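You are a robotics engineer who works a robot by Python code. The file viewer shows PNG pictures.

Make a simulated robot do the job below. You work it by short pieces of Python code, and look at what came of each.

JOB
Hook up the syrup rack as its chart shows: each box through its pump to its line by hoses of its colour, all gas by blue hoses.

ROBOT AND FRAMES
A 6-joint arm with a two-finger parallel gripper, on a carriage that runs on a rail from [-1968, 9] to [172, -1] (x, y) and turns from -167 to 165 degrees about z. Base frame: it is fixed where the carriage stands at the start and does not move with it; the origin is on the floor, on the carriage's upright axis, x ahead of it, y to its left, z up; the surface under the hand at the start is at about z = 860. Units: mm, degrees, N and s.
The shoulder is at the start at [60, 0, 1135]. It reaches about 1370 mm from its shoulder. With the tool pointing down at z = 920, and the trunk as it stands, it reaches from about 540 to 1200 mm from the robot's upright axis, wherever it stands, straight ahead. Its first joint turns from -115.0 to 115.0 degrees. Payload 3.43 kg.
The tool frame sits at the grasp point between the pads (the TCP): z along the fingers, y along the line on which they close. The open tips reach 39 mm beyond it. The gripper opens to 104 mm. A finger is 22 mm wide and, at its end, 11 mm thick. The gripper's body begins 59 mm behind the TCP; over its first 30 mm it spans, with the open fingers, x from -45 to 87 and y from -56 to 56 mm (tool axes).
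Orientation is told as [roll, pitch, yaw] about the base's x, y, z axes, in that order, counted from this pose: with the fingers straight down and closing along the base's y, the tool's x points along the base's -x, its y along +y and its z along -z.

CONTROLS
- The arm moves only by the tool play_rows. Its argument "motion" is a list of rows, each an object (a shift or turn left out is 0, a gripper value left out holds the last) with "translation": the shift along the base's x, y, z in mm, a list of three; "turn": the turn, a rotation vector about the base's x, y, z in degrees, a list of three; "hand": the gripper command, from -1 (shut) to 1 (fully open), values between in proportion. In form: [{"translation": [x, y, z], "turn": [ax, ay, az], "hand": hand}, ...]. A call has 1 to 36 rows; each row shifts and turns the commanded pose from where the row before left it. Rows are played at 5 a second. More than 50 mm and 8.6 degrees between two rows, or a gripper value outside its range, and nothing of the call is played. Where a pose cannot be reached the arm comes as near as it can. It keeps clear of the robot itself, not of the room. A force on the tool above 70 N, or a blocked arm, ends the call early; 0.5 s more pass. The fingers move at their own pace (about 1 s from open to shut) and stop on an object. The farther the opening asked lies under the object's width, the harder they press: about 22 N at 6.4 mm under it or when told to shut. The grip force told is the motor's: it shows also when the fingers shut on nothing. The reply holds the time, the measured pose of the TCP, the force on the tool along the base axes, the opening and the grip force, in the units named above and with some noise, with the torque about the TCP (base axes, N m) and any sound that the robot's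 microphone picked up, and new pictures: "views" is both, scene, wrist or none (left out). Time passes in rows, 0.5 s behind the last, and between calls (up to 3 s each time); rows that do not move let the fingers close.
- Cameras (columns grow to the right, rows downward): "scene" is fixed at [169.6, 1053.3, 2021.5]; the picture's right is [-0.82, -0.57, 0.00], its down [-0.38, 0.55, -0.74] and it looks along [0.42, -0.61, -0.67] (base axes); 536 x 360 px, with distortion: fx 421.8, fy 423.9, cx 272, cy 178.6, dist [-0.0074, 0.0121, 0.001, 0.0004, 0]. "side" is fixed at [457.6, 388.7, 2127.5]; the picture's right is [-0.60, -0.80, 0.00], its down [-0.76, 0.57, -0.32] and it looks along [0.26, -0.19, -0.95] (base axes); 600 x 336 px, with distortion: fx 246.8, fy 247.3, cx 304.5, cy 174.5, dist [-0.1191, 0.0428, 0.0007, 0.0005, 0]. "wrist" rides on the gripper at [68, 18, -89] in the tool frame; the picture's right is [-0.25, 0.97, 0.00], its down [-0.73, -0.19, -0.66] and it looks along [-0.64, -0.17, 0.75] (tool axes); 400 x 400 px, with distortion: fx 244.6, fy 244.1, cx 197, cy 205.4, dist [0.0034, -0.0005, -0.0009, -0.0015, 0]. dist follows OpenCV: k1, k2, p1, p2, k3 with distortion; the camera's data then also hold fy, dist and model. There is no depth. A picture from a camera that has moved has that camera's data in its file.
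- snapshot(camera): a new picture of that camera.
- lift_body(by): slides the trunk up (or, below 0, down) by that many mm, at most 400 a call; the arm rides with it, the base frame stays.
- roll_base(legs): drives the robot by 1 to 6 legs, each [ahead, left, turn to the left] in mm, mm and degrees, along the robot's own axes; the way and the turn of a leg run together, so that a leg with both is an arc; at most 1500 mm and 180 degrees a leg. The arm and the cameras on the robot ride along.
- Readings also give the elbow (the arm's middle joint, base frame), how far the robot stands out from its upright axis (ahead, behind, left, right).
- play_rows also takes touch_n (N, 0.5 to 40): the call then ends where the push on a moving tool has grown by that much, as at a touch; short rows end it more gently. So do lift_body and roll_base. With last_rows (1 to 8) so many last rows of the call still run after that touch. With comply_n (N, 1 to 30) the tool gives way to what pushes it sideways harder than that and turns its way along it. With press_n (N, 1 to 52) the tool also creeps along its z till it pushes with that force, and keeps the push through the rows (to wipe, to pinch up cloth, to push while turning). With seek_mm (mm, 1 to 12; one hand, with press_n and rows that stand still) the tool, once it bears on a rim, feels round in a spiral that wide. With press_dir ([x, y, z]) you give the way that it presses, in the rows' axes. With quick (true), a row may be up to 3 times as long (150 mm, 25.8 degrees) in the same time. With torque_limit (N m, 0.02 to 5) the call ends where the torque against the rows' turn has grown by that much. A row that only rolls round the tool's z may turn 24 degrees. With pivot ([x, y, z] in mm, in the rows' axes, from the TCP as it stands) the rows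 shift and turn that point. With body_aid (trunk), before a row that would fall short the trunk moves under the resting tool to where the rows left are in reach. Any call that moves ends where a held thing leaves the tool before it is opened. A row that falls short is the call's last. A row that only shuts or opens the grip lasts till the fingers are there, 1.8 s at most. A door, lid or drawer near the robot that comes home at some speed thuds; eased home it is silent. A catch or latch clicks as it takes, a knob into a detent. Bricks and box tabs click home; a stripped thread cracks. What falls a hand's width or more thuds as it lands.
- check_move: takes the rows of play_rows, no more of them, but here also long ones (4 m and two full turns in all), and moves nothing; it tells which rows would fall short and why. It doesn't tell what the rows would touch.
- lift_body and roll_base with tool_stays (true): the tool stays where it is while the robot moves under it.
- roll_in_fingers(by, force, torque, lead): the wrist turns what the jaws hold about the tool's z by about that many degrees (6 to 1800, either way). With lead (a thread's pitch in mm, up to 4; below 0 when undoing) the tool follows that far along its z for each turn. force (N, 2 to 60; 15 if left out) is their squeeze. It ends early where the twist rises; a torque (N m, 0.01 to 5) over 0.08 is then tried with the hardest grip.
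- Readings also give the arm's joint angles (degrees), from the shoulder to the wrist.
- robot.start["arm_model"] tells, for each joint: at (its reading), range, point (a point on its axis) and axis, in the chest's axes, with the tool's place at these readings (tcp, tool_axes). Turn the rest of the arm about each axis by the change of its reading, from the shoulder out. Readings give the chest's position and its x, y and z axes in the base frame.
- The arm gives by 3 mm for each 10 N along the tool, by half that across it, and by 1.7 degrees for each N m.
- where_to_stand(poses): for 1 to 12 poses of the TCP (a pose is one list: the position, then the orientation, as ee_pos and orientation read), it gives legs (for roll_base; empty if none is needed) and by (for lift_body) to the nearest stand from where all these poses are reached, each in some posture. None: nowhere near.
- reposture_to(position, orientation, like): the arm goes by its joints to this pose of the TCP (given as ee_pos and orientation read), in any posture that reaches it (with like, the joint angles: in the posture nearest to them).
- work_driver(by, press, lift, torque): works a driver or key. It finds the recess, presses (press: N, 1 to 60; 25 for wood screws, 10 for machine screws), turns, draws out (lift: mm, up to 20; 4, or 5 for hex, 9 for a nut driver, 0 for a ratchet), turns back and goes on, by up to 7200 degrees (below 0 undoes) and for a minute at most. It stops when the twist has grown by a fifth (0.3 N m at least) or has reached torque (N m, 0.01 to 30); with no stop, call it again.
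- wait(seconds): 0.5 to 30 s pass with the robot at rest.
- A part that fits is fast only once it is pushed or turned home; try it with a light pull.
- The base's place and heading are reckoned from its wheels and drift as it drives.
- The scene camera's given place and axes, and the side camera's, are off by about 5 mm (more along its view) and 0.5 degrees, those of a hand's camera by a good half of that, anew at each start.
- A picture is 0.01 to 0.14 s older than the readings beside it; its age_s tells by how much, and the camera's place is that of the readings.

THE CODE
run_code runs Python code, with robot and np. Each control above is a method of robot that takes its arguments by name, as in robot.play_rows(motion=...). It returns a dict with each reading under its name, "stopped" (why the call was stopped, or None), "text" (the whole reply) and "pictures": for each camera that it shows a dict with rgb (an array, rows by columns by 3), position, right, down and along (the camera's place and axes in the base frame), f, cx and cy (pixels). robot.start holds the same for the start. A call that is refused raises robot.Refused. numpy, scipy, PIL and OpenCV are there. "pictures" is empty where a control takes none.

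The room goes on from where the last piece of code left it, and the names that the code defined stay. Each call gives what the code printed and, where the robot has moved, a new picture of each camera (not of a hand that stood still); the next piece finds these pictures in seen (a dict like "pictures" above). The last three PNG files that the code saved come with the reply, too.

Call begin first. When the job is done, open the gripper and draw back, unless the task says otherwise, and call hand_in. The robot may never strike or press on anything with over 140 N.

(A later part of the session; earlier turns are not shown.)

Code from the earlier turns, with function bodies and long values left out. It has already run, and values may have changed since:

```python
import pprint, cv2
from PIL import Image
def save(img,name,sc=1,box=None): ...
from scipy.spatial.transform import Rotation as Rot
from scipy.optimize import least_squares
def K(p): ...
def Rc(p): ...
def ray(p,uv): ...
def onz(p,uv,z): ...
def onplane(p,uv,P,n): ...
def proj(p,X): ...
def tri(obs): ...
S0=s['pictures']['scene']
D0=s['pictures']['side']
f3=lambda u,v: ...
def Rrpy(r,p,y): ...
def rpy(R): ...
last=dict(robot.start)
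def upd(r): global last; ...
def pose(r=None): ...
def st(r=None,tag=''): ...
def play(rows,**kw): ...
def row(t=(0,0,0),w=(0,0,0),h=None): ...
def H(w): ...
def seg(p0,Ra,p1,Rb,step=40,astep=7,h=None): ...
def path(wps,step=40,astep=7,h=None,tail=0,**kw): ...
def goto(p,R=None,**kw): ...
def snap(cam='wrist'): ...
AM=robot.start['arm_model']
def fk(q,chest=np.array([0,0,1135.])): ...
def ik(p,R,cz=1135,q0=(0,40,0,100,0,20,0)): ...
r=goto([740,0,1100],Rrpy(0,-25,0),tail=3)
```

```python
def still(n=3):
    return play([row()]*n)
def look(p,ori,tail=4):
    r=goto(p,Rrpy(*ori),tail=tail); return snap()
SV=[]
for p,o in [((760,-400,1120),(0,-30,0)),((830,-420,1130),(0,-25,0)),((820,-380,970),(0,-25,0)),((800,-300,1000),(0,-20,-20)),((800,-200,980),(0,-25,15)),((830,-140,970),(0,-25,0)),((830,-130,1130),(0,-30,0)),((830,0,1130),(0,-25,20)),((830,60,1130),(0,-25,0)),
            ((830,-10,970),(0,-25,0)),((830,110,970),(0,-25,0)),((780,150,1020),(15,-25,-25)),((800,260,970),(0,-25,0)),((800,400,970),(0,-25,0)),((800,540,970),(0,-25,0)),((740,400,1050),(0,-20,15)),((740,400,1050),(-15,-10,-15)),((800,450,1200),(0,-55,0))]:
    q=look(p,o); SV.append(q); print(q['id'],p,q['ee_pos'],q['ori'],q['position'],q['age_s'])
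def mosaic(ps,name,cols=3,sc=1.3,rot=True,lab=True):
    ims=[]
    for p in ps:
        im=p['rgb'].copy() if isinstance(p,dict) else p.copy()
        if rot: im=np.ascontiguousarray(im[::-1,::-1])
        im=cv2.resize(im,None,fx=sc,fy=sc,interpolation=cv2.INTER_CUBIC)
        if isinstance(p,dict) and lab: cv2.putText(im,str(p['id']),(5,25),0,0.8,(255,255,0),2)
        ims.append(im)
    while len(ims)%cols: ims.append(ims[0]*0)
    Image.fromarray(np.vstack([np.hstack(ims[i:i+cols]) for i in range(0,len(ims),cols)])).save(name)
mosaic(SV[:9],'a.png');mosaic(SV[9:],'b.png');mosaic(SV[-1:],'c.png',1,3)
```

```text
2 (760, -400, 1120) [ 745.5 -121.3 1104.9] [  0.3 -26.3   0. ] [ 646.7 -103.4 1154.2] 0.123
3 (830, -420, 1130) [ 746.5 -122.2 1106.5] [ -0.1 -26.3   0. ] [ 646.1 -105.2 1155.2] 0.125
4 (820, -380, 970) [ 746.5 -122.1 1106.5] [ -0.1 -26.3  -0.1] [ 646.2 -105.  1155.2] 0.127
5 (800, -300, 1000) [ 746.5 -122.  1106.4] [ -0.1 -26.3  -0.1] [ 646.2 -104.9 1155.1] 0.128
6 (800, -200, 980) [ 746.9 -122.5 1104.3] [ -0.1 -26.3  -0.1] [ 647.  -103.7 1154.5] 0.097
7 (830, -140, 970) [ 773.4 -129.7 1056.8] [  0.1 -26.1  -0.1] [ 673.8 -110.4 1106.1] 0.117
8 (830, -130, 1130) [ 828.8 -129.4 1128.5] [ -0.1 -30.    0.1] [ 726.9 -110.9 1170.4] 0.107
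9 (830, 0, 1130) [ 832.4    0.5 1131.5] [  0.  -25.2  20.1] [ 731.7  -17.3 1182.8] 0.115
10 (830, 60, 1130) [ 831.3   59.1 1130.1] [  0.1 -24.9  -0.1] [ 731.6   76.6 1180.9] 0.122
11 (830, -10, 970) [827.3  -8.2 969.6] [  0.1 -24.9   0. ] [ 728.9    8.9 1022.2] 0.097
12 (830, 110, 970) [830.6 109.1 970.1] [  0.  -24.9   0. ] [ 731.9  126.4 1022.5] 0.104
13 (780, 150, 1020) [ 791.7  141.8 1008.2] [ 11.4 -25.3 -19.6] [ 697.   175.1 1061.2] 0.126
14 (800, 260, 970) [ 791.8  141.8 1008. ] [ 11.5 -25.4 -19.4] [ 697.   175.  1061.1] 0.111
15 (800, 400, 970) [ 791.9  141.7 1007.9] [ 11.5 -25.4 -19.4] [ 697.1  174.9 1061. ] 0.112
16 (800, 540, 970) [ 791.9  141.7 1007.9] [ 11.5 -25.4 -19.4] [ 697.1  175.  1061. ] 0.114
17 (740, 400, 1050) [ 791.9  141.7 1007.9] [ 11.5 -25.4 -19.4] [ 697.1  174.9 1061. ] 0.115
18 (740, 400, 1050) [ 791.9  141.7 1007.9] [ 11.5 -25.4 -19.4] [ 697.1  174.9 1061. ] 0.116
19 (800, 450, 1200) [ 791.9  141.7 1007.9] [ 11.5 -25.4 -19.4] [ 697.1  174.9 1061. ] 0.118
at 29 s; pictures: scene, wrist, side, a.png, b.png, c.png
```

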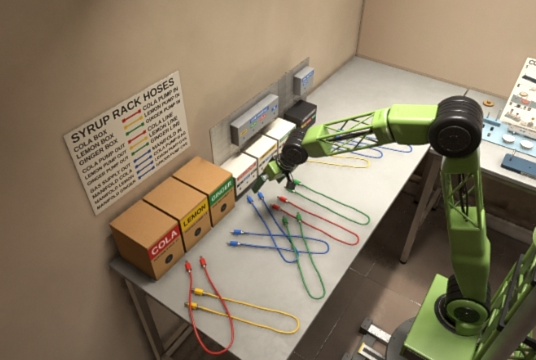

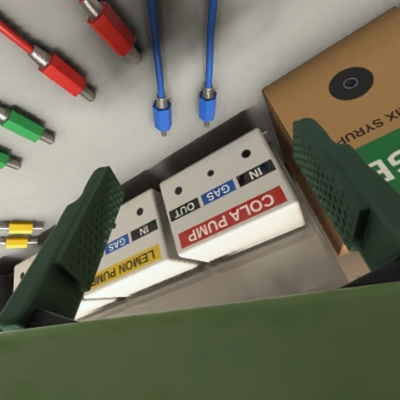

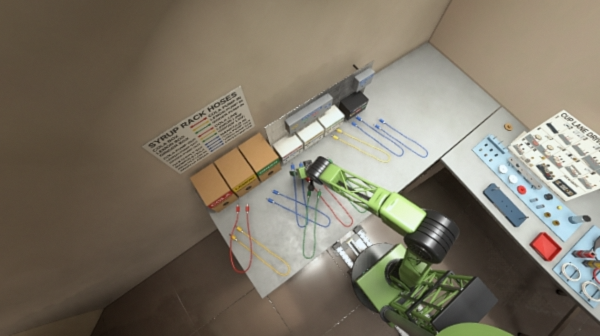

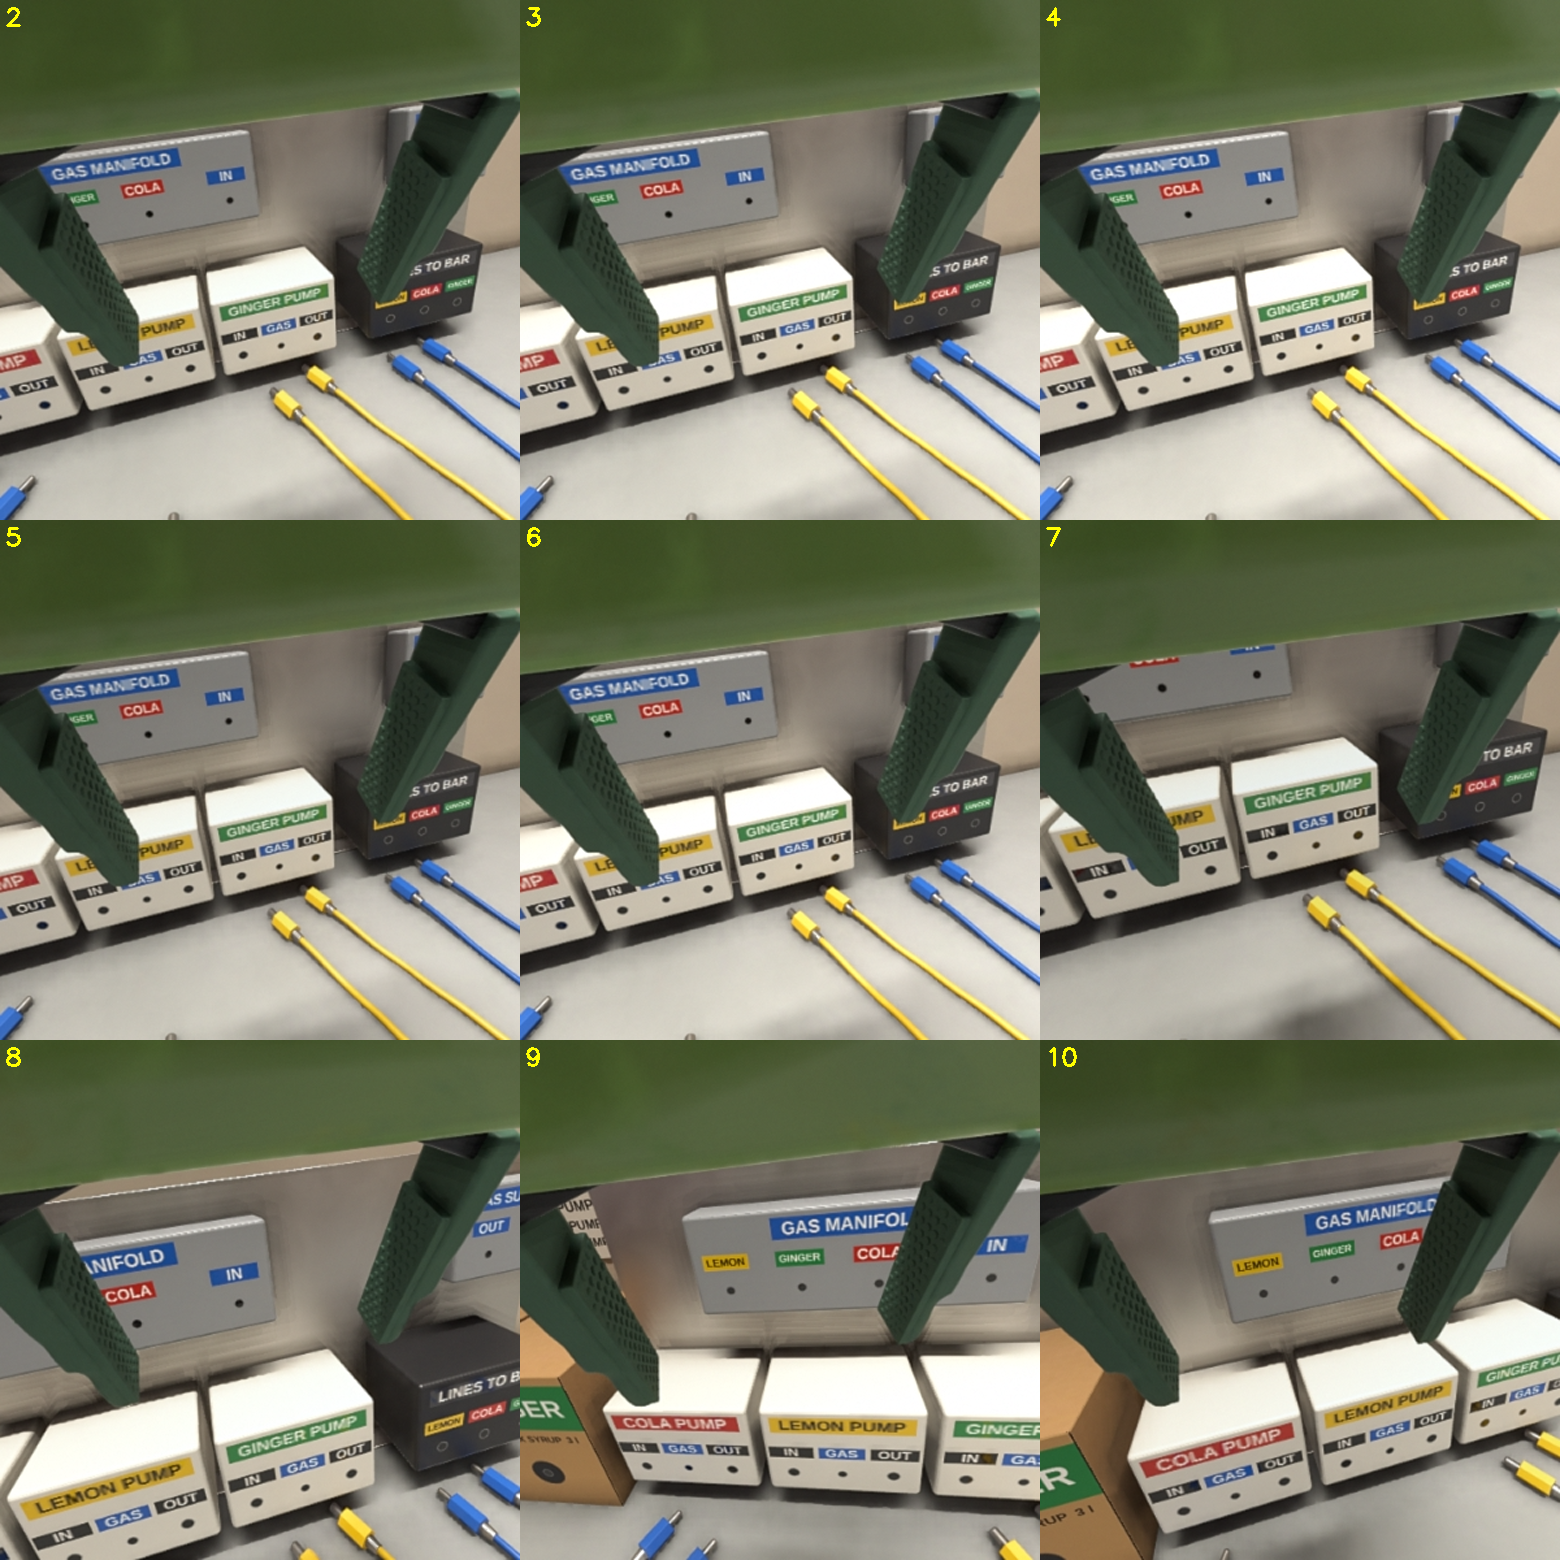

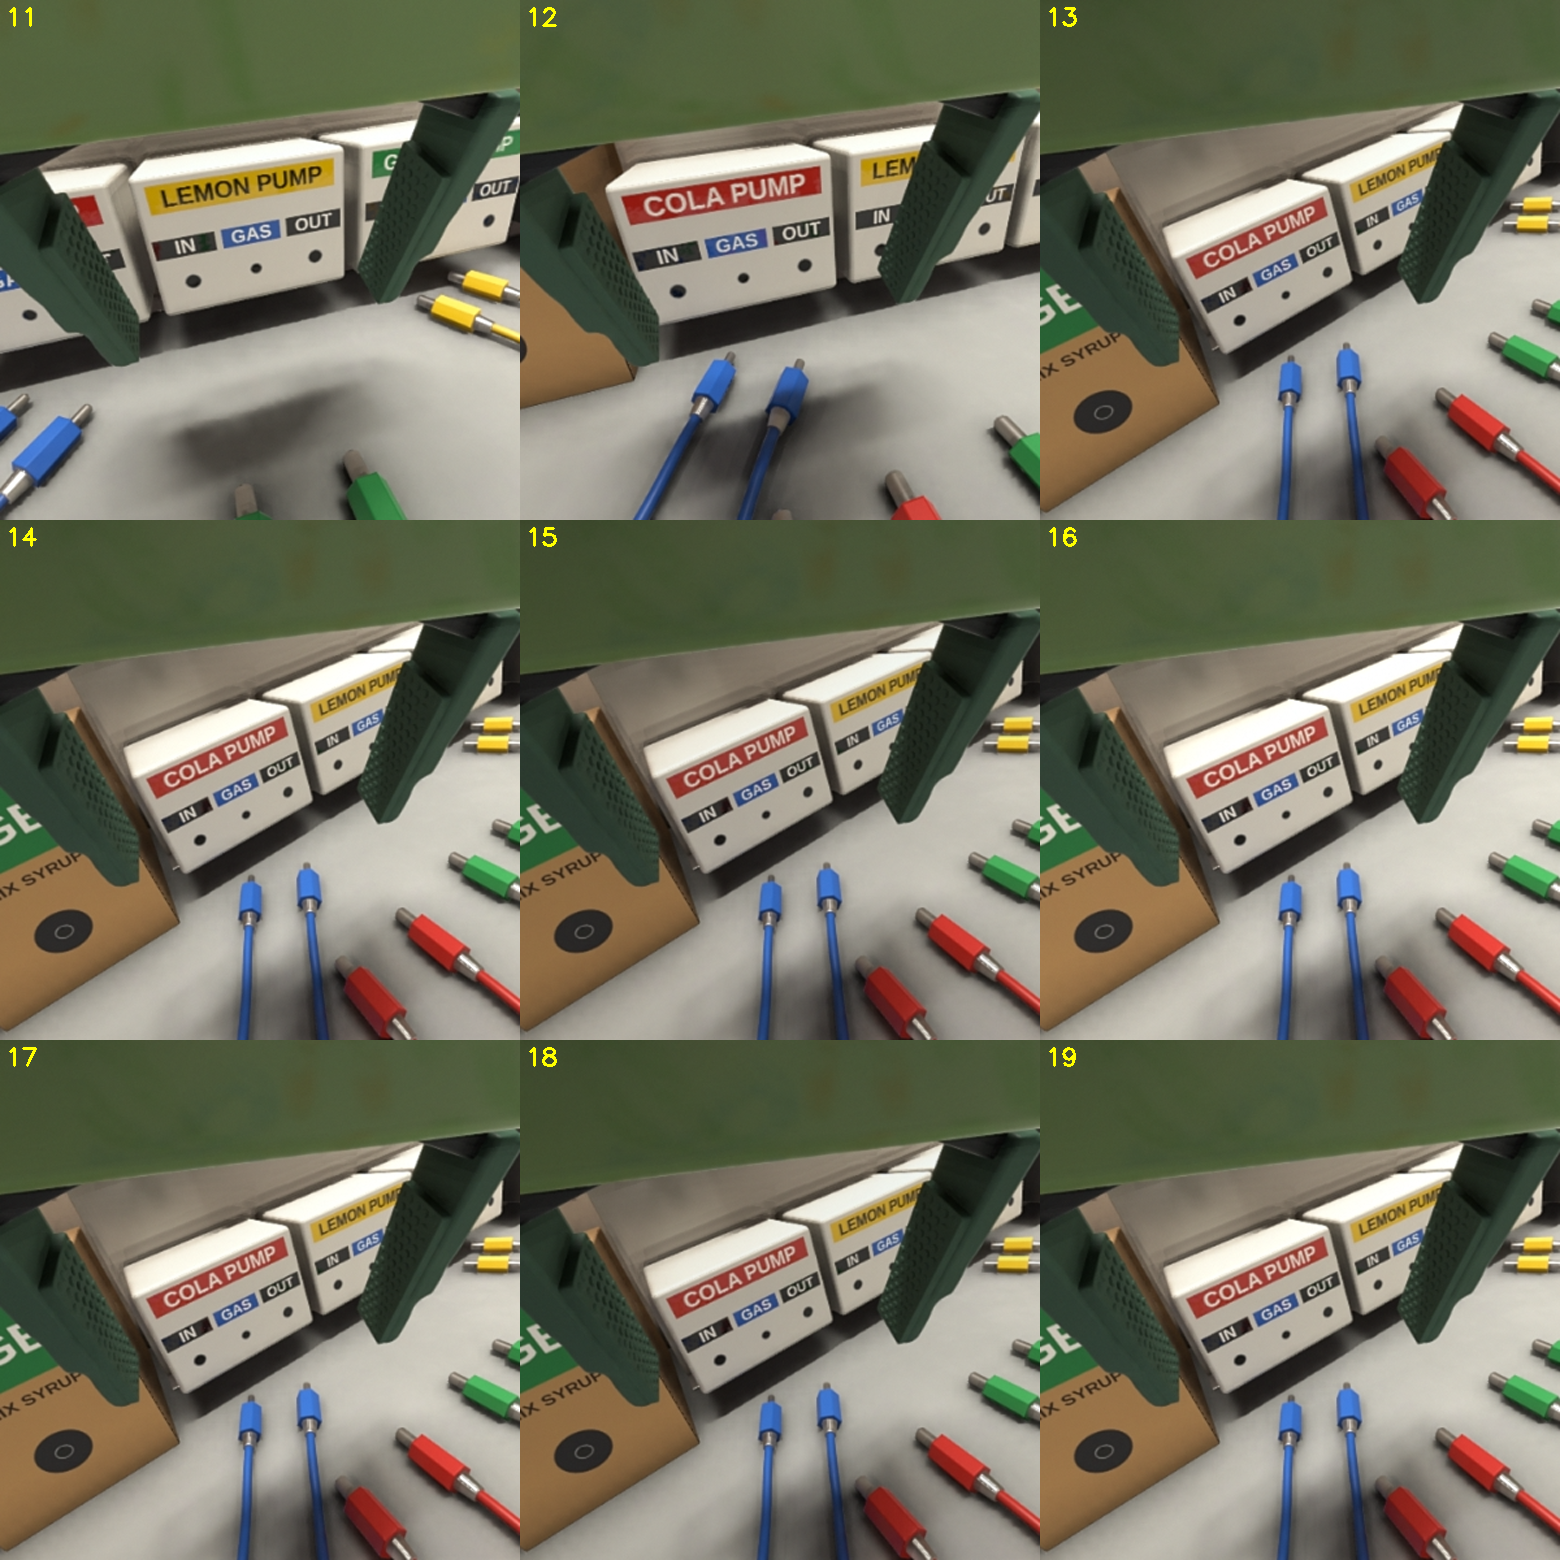

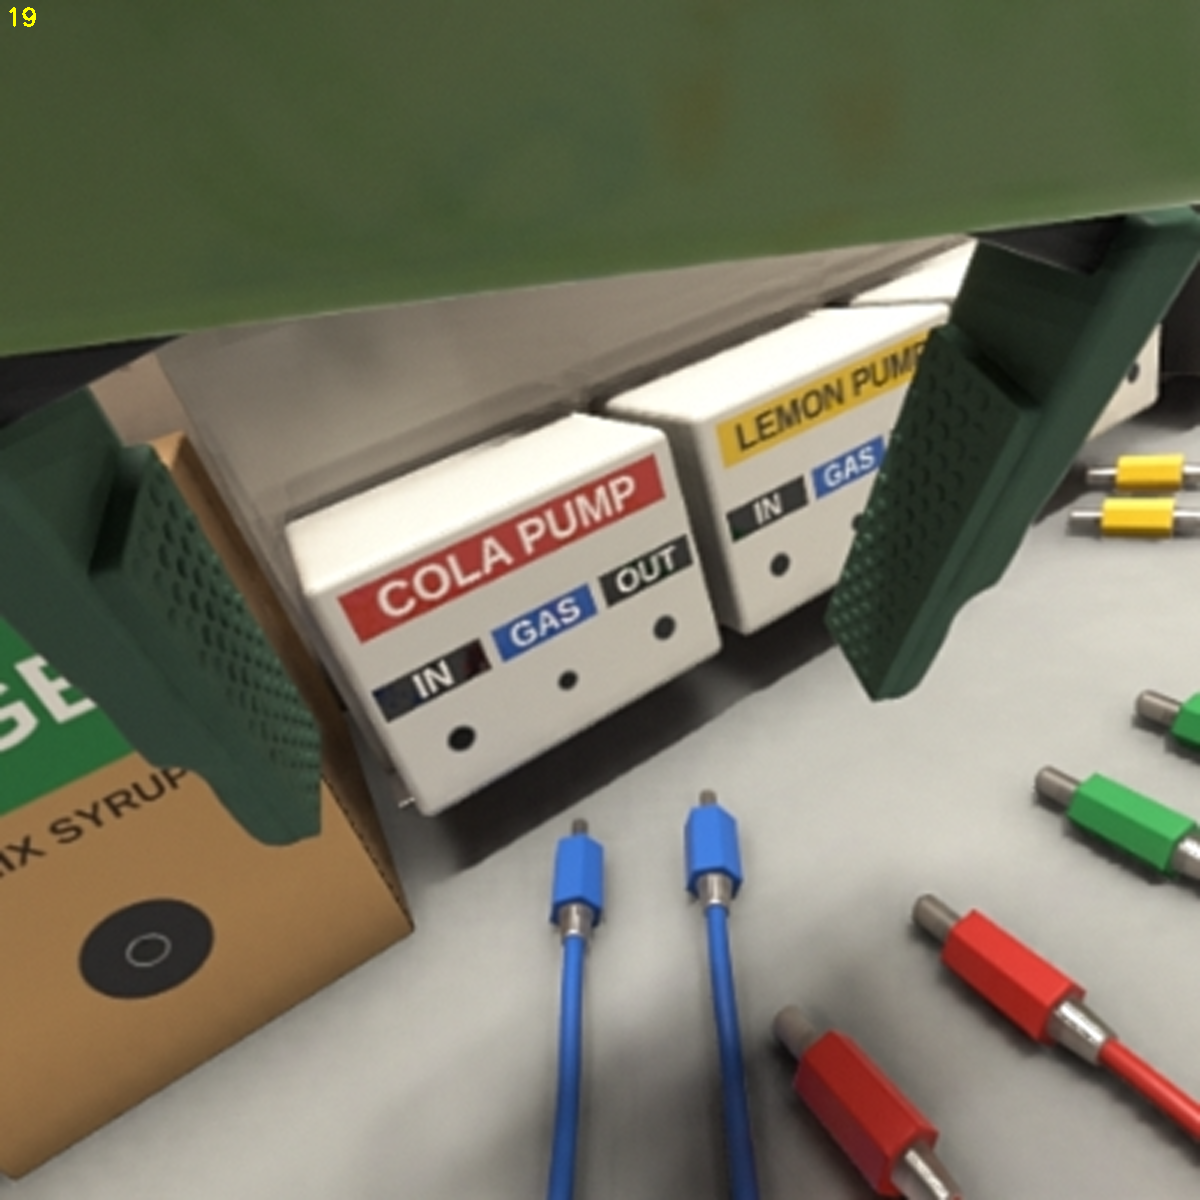

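```python
print(last['text']); print(last.keys())
p,R=pose()
r=robot.check_move(motion=seg(p,R,np.array([800,400,970]),Rrpy(0,-25,0))); print(r['text'])
```

```text
clock: 29.0
ee_pos: [791.9, 141.7, 1007.9]
orientation: [11.5, -25.4, -19.4]
wrist_force: [-0.2, -0.2, -0.3]
moment: [0.03, -0.01, -0.03]
grip_width: 103.8
grasp_force: 0.0
joint angles: [-11.8, 15.1, 0.0, 105.0, -5.2, 32.4, 32.3]
elbow: [279.6, 43.1, 1388.7]
out of reach, approached as far as the arm can: row 1 (row 1: the arm would meet the robot's body; short by 37.0 mm and 3.0 degrees)
joints allow a turn about the tool's z of: [140.0, -200.0]
trunk travel left (down, up): [-350.0, 640.0]
robot x, y, heading: [0.6, -2.4, -0.0]
stands out: [834.0, 2198.0, 391.0, 247.0]
chest position: [0.1, 0.4, 735.3]
chest axes: [[1.0, 0.0, 0.0], [0.0, 1.0, 0.0], [0.0, 0.0, 1.0]]
dict_keys(['stopped', 'text', 'clock', 'ee_pos', 'orientation', 'wrist_force', 'moment', 'grip_width', 'grasp_force', 'joint angles', 'elbow', 'out of reach, approached as far as the arm can', "joints allow a turn about the tool's z of", 'trunk travel left (down, up)', 'robot x, y, heading', 'stands out', 'chest position', 'chest axes', 'pictures'])
would fall short: row 1, 2, 3, 4, 5, 6, 7 (row 1: the arm would meet the robot's body; short by 37.0 mm and 3.0 degrees; no clear posture reaches the last pose from here; with body_aid the robot looks for a place from which the rows are in reach)
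at 29 s; pictures: scene, wrist, side
```

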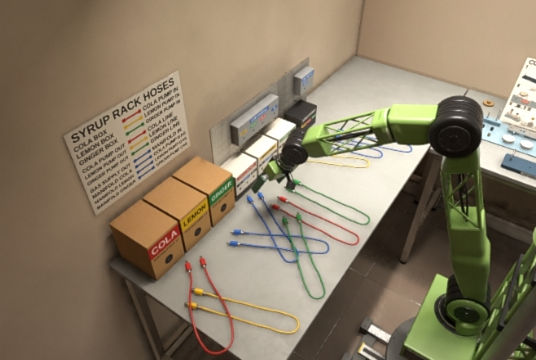

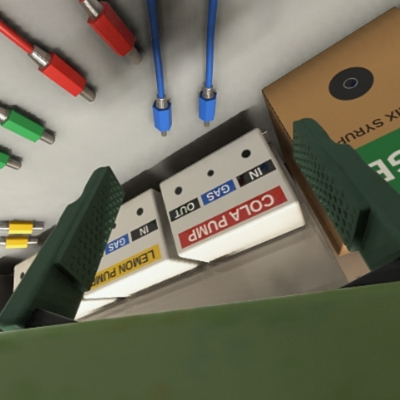

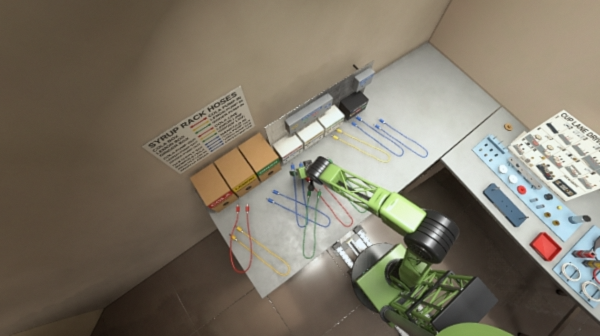

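```python
def short(r): 
    return [f'{k}: {r[k]}' for k in r if 'out of reach' in k or 'short' in k]
KNOWN={'stopped','text','clock','ee_pos','orientation','wrist_force','moment','grip_width','grasp_force','joint angles','elbow',"joints allow a turn about the tool's z of",'trunk travel left (down, up)','robot x, y, heading','stands out','chest position','chest axes','pictures','mean force'}
class Halt(Exception): pass
def play(rows,**kw):
    r=upd(robot.play_rows(motion=rows,**kw))
    ex={k:r[k] for k in r if k not in KNOWN}
    if ex: print('EXTRA',ex)
    if short(r): raise Halt(str(short(r)))
    return r
poses=[[900,550,930,0,-25,0],[950,-400,1095,0,-25,0],[700,150,895,0,-25,30],[780,600,895,0,-25,-30],[800,-430,895,0,-25,-35]]
print(robot.where_to_stand(poses=poses)['text'])
for P in poses: print(robot.where_to_stand(poses=[P])['text'])
goto([790,0,1020],Rrpy(0,-25,0),tail=1);st()
def chk(P):
    p,R=pose()
    return robot.check_move(motion=seg(p,R,np.array(P[:3]),Rrpy(*P[3:]),step=50))['text']
for P in poses: print(P,chk(P))
```

```text
legs: None
by: None
legs: [[0.0, 0.0, 15.0]]
by: 300.0
legs: [[0.0, 0.0, -15.0]]
by: 300.0
legs: []
by: 0.0
legs: [[0.0, 0.0, 30.0]]
by: 200.0
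legs: [[-69.8, 0.3, 0.0], [0.0, 0.0, -15.0]]
by: 0.0
 t 30.5 pos [788.5, 0.1, 1022.2] ori [0.3, -25.0, 0.0] F [-0.1, 0.9, -0.4] M [0.0, 0.01, 0.01] w 103.8 0.0   []
[900, 550, 930, 0, -25, 0] would fall short: row 4, 5, 6, 7, 8, 9, 10, 11, 12 (row 4: the arm would meet the robot's body; short by 46.0 mm and 0.0 degrees; no clear posture reaches the last pose from here; with body_aid the robot looks for a place from which the rows are in reach)
[950, -400, 1095, 0, -25, 0] would fall short: row 4, 5, 6, 7, 8, 9 (row 4: the arm would meet the robot's body; short by 37.0 mm and 0.0 degrees; no clear posture reaches the last pose from here; with body_aid the robot looks for a place from which the rows are in reach)
[700, 150, 895, 0, -25, 30] every row is in reach
[780, 600, 895, 0, -25, -30] would fall short: row 3, 4, 5, 6, 7, 8, 9, 10, 11, 12, 13 (row 3: the arm would meet the robot's body; short by 18.0 mm and 1.0 degrees; no clear posture reaches the last pose from here; with body_aid the robot looks for a place from which the rows are in reach)
[800, -430, 895, 0, -25, -35] would fall short: row 4, 5, 6, 7, 8, 9 (row 4: the arm would meet the robot's body; short by 40.0 mm and 3.0 degrees; no clear posture reaches the last pose from here; with body_aid the robot looks for a place from which the rows are in reach)
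at 30 s; pictures: scene, wrist, side
```

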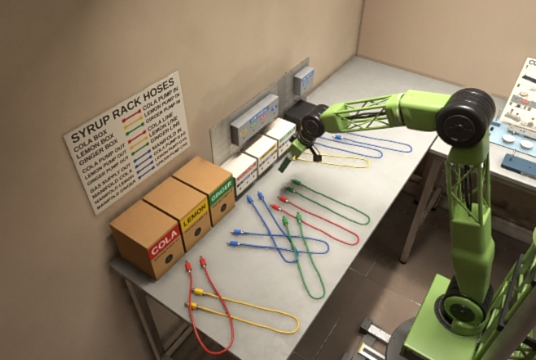

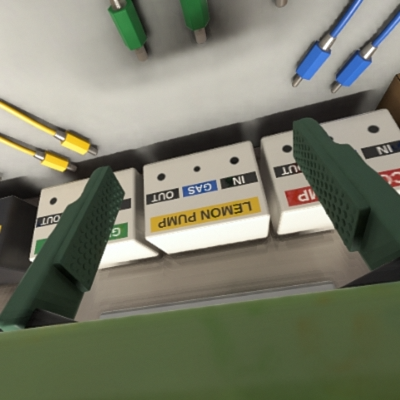

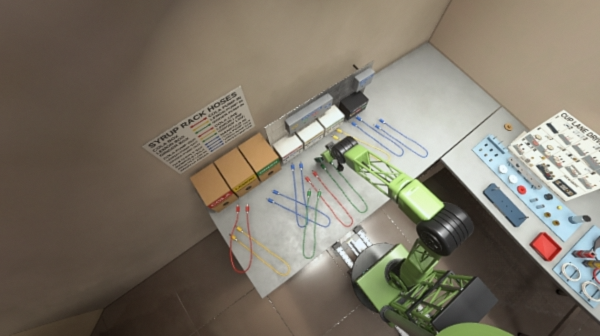

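```python
for i in range(4):
    r=upd(robot.lift_body(by=100)); print(r['chest position'],r['ee_pos'],r['joint angles'])
    out=[chk(P) for P in poses]
    for P,o in zip(poses,out): print('  ',P,o[:130])
    if all('every row' in o for o in out): break
```

```text
[-0.3, -0.1, 835.3] [786.7, 1.9, 1121.3] [0.0, 13.8, 0.0, 104.6, 0.5, 36.6, -0.4]
   [900, 550, 930, 0, -25, 0] would fall short: row 4, 5, 6, 7, 8, 9, 10, 11, 12 (row 4: the arm would meet the robot's body; short by 48.0 mm and 0.0 degrees; 
   [950, -400, 1095, 0, -25, 0] would fall short: row 4, 5, 6, 7, 8, 9 (row 4: the arm would meet the robot's body; short by 36.0 mm and 0.0 degrees; no clear pos
   [700, 150, 895, 0, -25, 30] every row is in reach
   [780, 600, 895, 0, -25, -30] would fall short: row 3, 4, 5, 6, 7, 8, 9, 10, 11, 12, 13 (row 3: the arm would meet the robot's body; short by 19.0 mm and 1.0 de
   [800, -430, 895, 0, -25, -35] would fall short: row 4, 5, 6, 7, 8, 9, 10 (row 4: the arm would meet the robot's body; short by 22.0 mm and 2.0 degrees; no clear
[-0.3, -1.0, 934.9] [787.8, 0.9, 1221.4] [0.0, 13.8, 0.0, 104.6, 0.5, 36.6, -0.4]
   [900, 550, 930, 0, -25, 0] would fall short: row 7, 8, 9, 10, 11, 12, 13 (row 7: the arm would meet the robot's body; short by 34.0 mm and 0.0 degrees; no cl
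   [950, -400, 1095, 0, -25, 0] would fall short: row 8, 9, 10 (row 8: the arm would meet the robot's body; short by 29.0 mm and 0.0 degrees; no clear posture rea
   [700, 150, 895, 0, -25, 30] every row is in reach
   [780, 600, 895, 0, -25, -30] would fall short: row 6, 7, 8, 9, 10, 11, 12, 13, 14 (row 6: the arm would meet the robot's body; short by 33.0 mm and 1.0 degrees
   [800, -430, 895, 0, -25, -35] would fall short: row 8, 9, 10, 11 (row 8: the arm would meet the robot's body; short by 28.0 mm and 2.0 degrees; no clear posture
[-1.1, 1.0, 1032.2] [787.9, 1.5, 1322.3] [0.0, 13.8, 0.0, 104.3, 0.5, 36.9, -0.4]
   [900, 550, 930, 0, -25, 0] would fall short: row 7, 8, 9, 10, 11, 12, 13, 14 (row 7: the arm would meet the robot's body; short by 11.0 mm and 0.0 degrees; n
   [950, -400, 1095, 0, -25, 0] would fall short: row 8, 9, 10 (row 8: the arm would meet the robot's body; short by 31.0 mm and 0.0 degrees; no clear posture rea
   [700, 150, 895, 0, -25, 30] every row is in reach
   [780, 600, 895, 0, -25, -30] would fall short: row 6, 7, 8, 9, 10, 11, 12, 13, 14, 15 (row 6: the arm would meet the robot's body; short by 15.0 mm and 1.0 deg
   [800, -430, 895, 0, -25, -35] would fall short: row 9, 10, 11, 12, 13 (row 9: the arm would meet the robot's body; short by 10.0 mm and 1.0 degrees; no clear po
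[0.7, -0.6, 1135.3] [787.7, 1.9, 1421.6] [0.0, 13.9, 0.0, 104.5, 0.5, 36.6, -0.4]
   [900, 550, 930, 0, -25, 0] would fall short: row 8, 9, 10, 11, 12, 13, 14, 15 (row 8: the arm would meet the robot's body; short by 34.0 mm and 0.0 degrees; 
   [950, -400, 1095, 0, -25, 0] would fall short: row 9, 10, 11 (row 9: the arm would meet the robot's body; short by 45.0 mm and 0.0 degrees; no clear posture re
   [700, 150, 895, 0, -25, 30] would fall short: row 11, 12 (row 11: joint 6 at its end (1 is at the shoulder); short by 25.0 mm and 2.0 degrees; another posture
   [780, 600, 895, 0, -25, -30] would fall short: row 7, 8, 9, 10, 11, 12, 13, 14, 15, 16 (row 7: the arm would meet the robot's body; short by 47.0 mm and 2.0 de
   [800, -430, 895, 0, -25, -35] would fall short: row 10, 11, 12, 13, 14 (row 10: the arm would meet the robot's body; short by 27.0 mm and 1.0 degrees; no clear
at 38 s; pictures: scene, wrist, side
```

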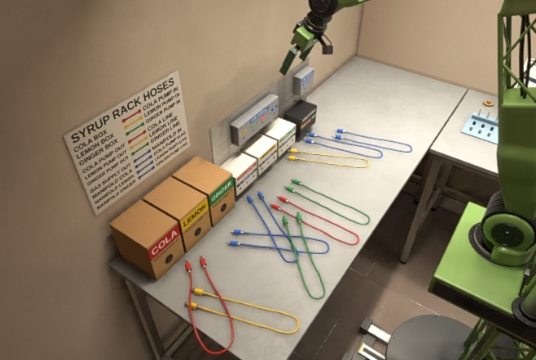

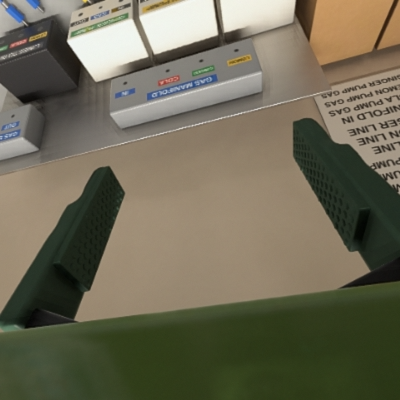

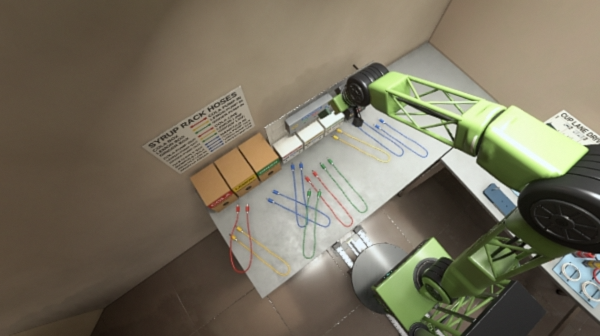

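```python
import re
def probe(r_,z,sg,pitch=-25):
    p,R=pose()
    p1=np.array([60+r_,0,z]);R1=Rrpy(0,pitch,0)
    rows=[row(p1-p,Rot.from_matrix(R1@R.T).as_rotvec(degrees=True))]
    pp=p1
    for i in range(1,31):
        a=np.radians(2*i*sg);p2=np.array([60+r_*np.cos(a),r_*np.sin(a),z]);rows.append(row(p2-pp,(0,0,2*sg)));pp=p2
    t=robot.check_move(motion=rows)['text']
    m=re.search(r'row (\d+): ([^;]*)',t)
    return (2*(int(m.group(1))-2),m.group(2)[:30]) if m else 'ok'
for r_,z in ((750,1400),(800,1100),(900,1100),(1000,1100),(900,930),(1050,930),(1150,930)):
    print(r_,z,probe(r_,z,1),probe(r_,z,-1))
q=snap('scene');save(q['rgb'],'a.png',4,(336,0,536,360))
```

```text
750 1400 (20, "the arm would meet the robot's") (20, "the arm would meet the robot's")
800 1100 (20, "the arm would meet the robot's") (20, "the arm would meet the robot's")
900 1100 (20, "the arm would meet the robot's") (20, "the arm would meet the robot's")
1000 1100 (20, "the arm would meet the robot's") (20, "the arm would meet the robot's")
900 930 (20, "the arm would meet the robot's") (20, "the arm would meet the robot's")
1050 930 (20, "the arm would meet the robot's") (20, "the arm would meet the robot's")
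1150 930 (20, "the arm would meet the robot's") (20, "the arm would meet the robot's")
at 38 s; pictures: scene, wrist, side, a.png
```

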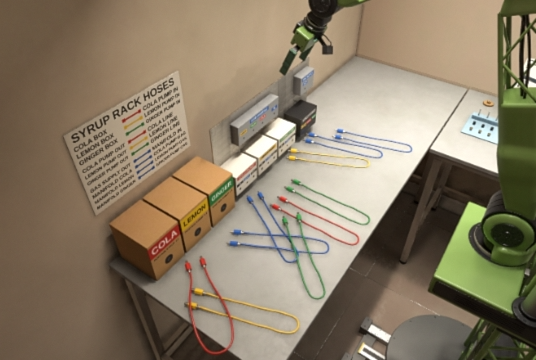

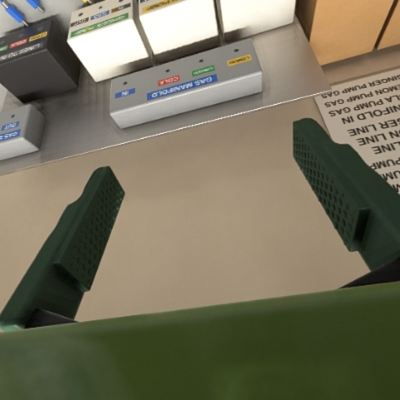

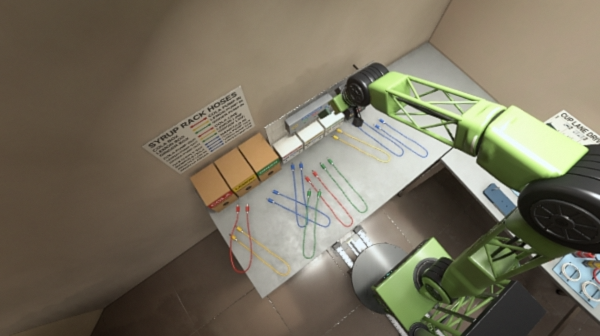

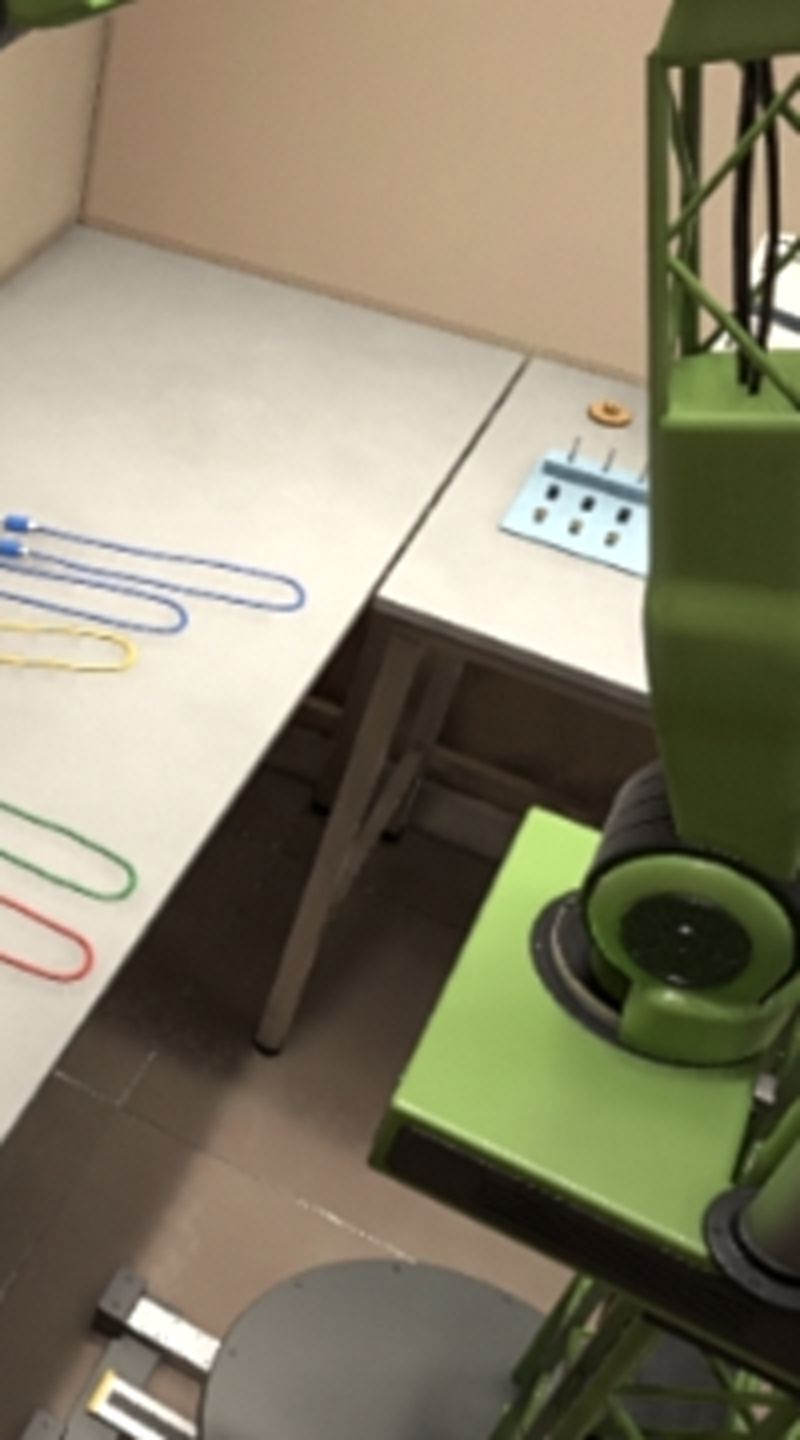

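```python
r=upd(robot.lift_body(by=-200)); print(r['chest position'],probe(850,1100,1))
for i in range(5):
    r=upd(robot.lift_body(by=-20)); pr=probe(850,1100,1); print(r['chest position'],r['ee_pos'],pr,probe(850,1100,-1))
    if pr[0]<18: 
        r=upd(robot.lift_body(by=25)); print(r['chest position'],probe(850,1100,1),probe(850,1100,-1)); break
```

```text
[-0.5, -0.4, 935.9] (20, "the arm would meet the robot's")
[0.5, 0.0, 916.3] [787.1, 1.5, 1203.6] (20, "the arm would meet the robot's") (20, "the arm would meet the robot's")
[-0.6, 0.4, 894.2] [787.3, 3.0, 1182.8] (12, "the arm would meet the robot's") (12, "the arm would meet the robot's")
[0.0, 0.0, 920.7] (20, "the arm would meet the robot's") (20, "the arm would meet the robot's")
at 44 s; pictures: scene, wrist, side
```

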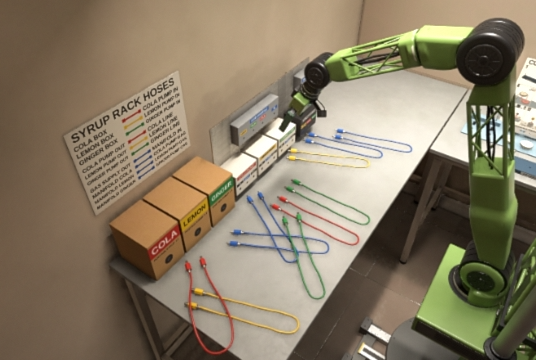

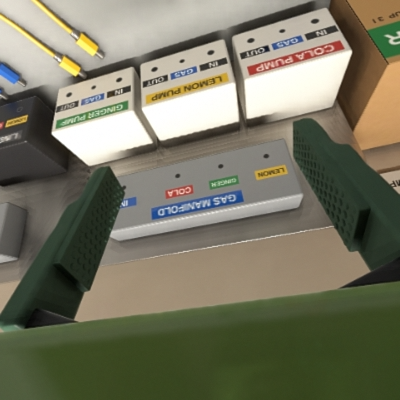

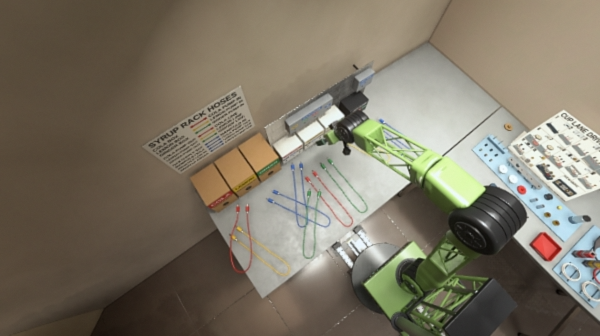

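```python
r=upd(robot.roll_base(legs=[[-130,0,0],[0,0,-7]])); print(r['text'])
def chest():
    return np.array(last['chest position']),np.array(last['chest axes']).T
def ikw(p,R,head=None):
    c,A=chest()
    if head is not None: A=Rot.from_euler('z',head,degrees=True).as_matrix()
    return ik(A.T@(np.array(p,float)-c),A.T@R,0)
print(ikw(*pose()))
for p,yaw in (((700,150,895),-30),((800,0,895),0),((900,-200,895),15),((920,155,930),0),((950,0,1095),0),((950,-400,1095),0),((810,-438,895),15)):
    print(p,yaw,ikw(p,Rrpy(0,-25,yaw)))
for p,yaw in (((900,550,930),0),((770,620,895),20),((860,520,895),-45),((920,15,930),0)):
    print(p,yaw,ikw(p,Rrpy(0,-25,yaw),20))
```

```text
clock: 45.7
ee_pos: [649.4, -94.6, 1207.4]
orientation: [0.3, -25.0, -7.1]
wrist_force: [0.0, -0.1, -0.8]
moment: [0.0, 0.0, -0.02]
grip_width: 103.8
grasp_force: 0.1
joint angles: [0.0, 13.8, 0.0, 104.5, 0.5, 36.7, -0.4]
elbow: [135.8, -32.9, 1578.7]
trunk travel left (down, up): [-534.0, 456.0]
robot x, y, heading: [-131.7, -2.9, -7.1]
stands out: [814.0, 2067.0, 390.0, 377.0]
chest position: [-133.1, 1.4, 918.4]
chest axes: [[0.9924, -0.1227, 0.0], [0.1227, 0.9924, 0.0001], [0.0, -0.0001, 1.0]]
(array([  0. ,  13.8,   0. , 104.2,   0.5,  36.9,  -0.4]), np.float64(0.0))
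(700, 150, 895) -30 (array([-23.2,  35.5,   0. , 112.2, -52.1,  22.7,  93.2]), np.float64(0.0))
(800, 0, 895) 0 (array([ -7.5,  38.7,   0. , 104.1,  -0.9,  12.2,   1.3]), np.float64(0.0))
(900, -200, 895) 15 (array([  6.8,  46.8,   0. ,  84.2,  24.8,  29. , -48.5]), np.float64(0.0))
(920, 155, 930) 0 (array([-17.2,  45.5,   0. ,  82.2,  -9.1,  28. ,  17.2]), np.float64(0.0))
(950, 0, 1095) 0 (array([-7.4, 40.9,  0. , 70. , -0.2, 44.1,  0.5]), np.float64(0.0))
(950, -400, 1095) 0 (array([ 15.9,  49.2,   0. ,  52.2,  11.4,  56. , -27.4]), np.float64(0.0))
(810, -438, 895) 15 (array([ 22.7,  47.2,   0. ,  83.4,  31.1,  35.2, -68.2]), np.float64(0.0))
(900, 550, 930) 0 (array([-10.8,  55.3,   0. ,  59.2, -17.8,  45.1,  41.1]), np.float64(0.0))
(770, 620, 895) 20 (array([-16.7,  49.5,   0. ,  77.7, -14.3,  29.5,  27.7]), np.float64(0.0))
(860, 520, 895) -45 (array([-12.8,  57.3,   0. ,  59.2, -28.2,  61.1,  91.1]), np.float64(0.0))
(920, 15, 930) 0 (array([20.4, 44.7,  0. , 84.1,  0.4, 26.2, -0.8]), np.float64(0.0))
at 46 s; pictures: scene, wrist, side
```

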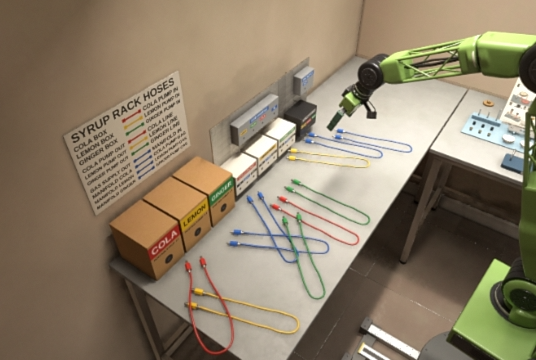

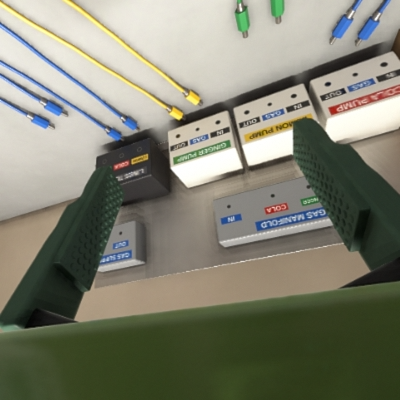

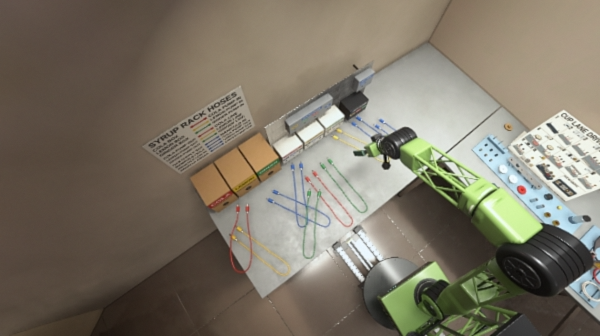

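```python
SV=[]
for p,o in [((760,-380,1120),(0,-30,0)),((850,-420,1120),(0,-25,0)),((830,-380,970),(0,-25,0)),((850,-330,950),(0,-25,-10)),((800,-300,1000),(0,-20,-20)),((800,-200,980),(0,-25,15)),((840,-170,960),(0,-25,0)),((850,-130,1120),(0,-25,0)),((830,0,1130),(0,-25,15)),((850,50,1120),(0,-25,0)),
            ((850,-20,950),(0,-25,0)),((840,110,960),(0,-25,0)),((780,100,1020),(15,-25,-25)),((760,-50,1000),(-15,-30,10)),((740,-100,1100),(0,-25,0)),((780,-250,1130),(10,-25,-10))]:
    q=look(p,o); SV.append(q); print(q['id'],p,q['ee_pos'],q['ori'],(q['position']-q['ee_pos'])@Rrpy(*q['ori']))
mosaic(SV[:9],'a.png');mosaic(SV[9:],'b.png')
```

```text
21 (760, -380, 1120) [ 760.7 -381.3 1119.2] [  0.1 -30.1   0.2] [ 69.4  18.9 -88.5]
22 (850, -420, 1120) [ 849.2 -419.9 1120.7] [  0.1 -24.9  -0.2] [ 68.5  17.6 -87.1]
23 (830, -380, 970) [ 828.  -381.2  969.2] [  0.1 -25.1  -0.3] [ 68.3  17.7 -88.2]
24 (850, -330, 950) [ 851.1 -330.1  949.8] [ -0.3 -24.9  -9.6] [ 67.7  18.2 -89.2]
25 (800, -300, 1000) [ 801.  -298.   999.8] [  0.2 -20.1 -20.1] [ 68.7  16.7 -88.7]
26 (800, -200, 980) [ 799.9 -201.5  981.4] [ -0.3 -25.   15.1] [ 67.3  17.4 -87. ]
27 (840, -170, 960) [ 840.3 -169.9  960.1] [  0.3 -25.1  -0.1] [ 68.1  18.9 -87.8]
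28 (850, -130, 1120) [ 850.5 -131.3 1119.4] [  0.1 -24.7   0.1] [ 68.4  19.  -88.6]
29 (830, 0, 1130) [ 827.6    0.9 1130.1] [ -0.5 -25.5  15. ] [ 67.2  19.2 -89. ]
30 (850, 50, 1120) [ 851.    52.1 1118.4] [  0.  -24.8  -0.3] [ 66.5  17.1 -88.9]
31 (850, -20, 950) [848.7 -20.4 951.5] [  0.  -24.8   0.3] [ 68.3  18.8 -88.2]
32 (840, 110, 960) [843.3 110.2 961.3] [  0.2 -24.8   0.1] [ 69.5  16.7 -87.5]
33 (780, 100, 1020) [ 778.5   97.8 1019.2] [ 15.1 -25.2 -25.4] [ 69.1  18.8 -86.8]
34 (760, -50, 1000) [ 759.8  -47.6 1001.1] [-15.  -30.1  10.2] [ 68.3  17.  -89. ]
35 (740, -100, 1100) [ 737.8 -100.  1099.1] [ -0.1 -24.7   0. ] [ 67.4  16.9 -89. ]
36 (780, -250, 1130) [ 782.6 -251.9 1129.4] [ 10.  -25.1  -9.9] [ 69.1  16.8 -89. ]
at 73 s; pictures: scene, wrist, side, a.png, b.png
```

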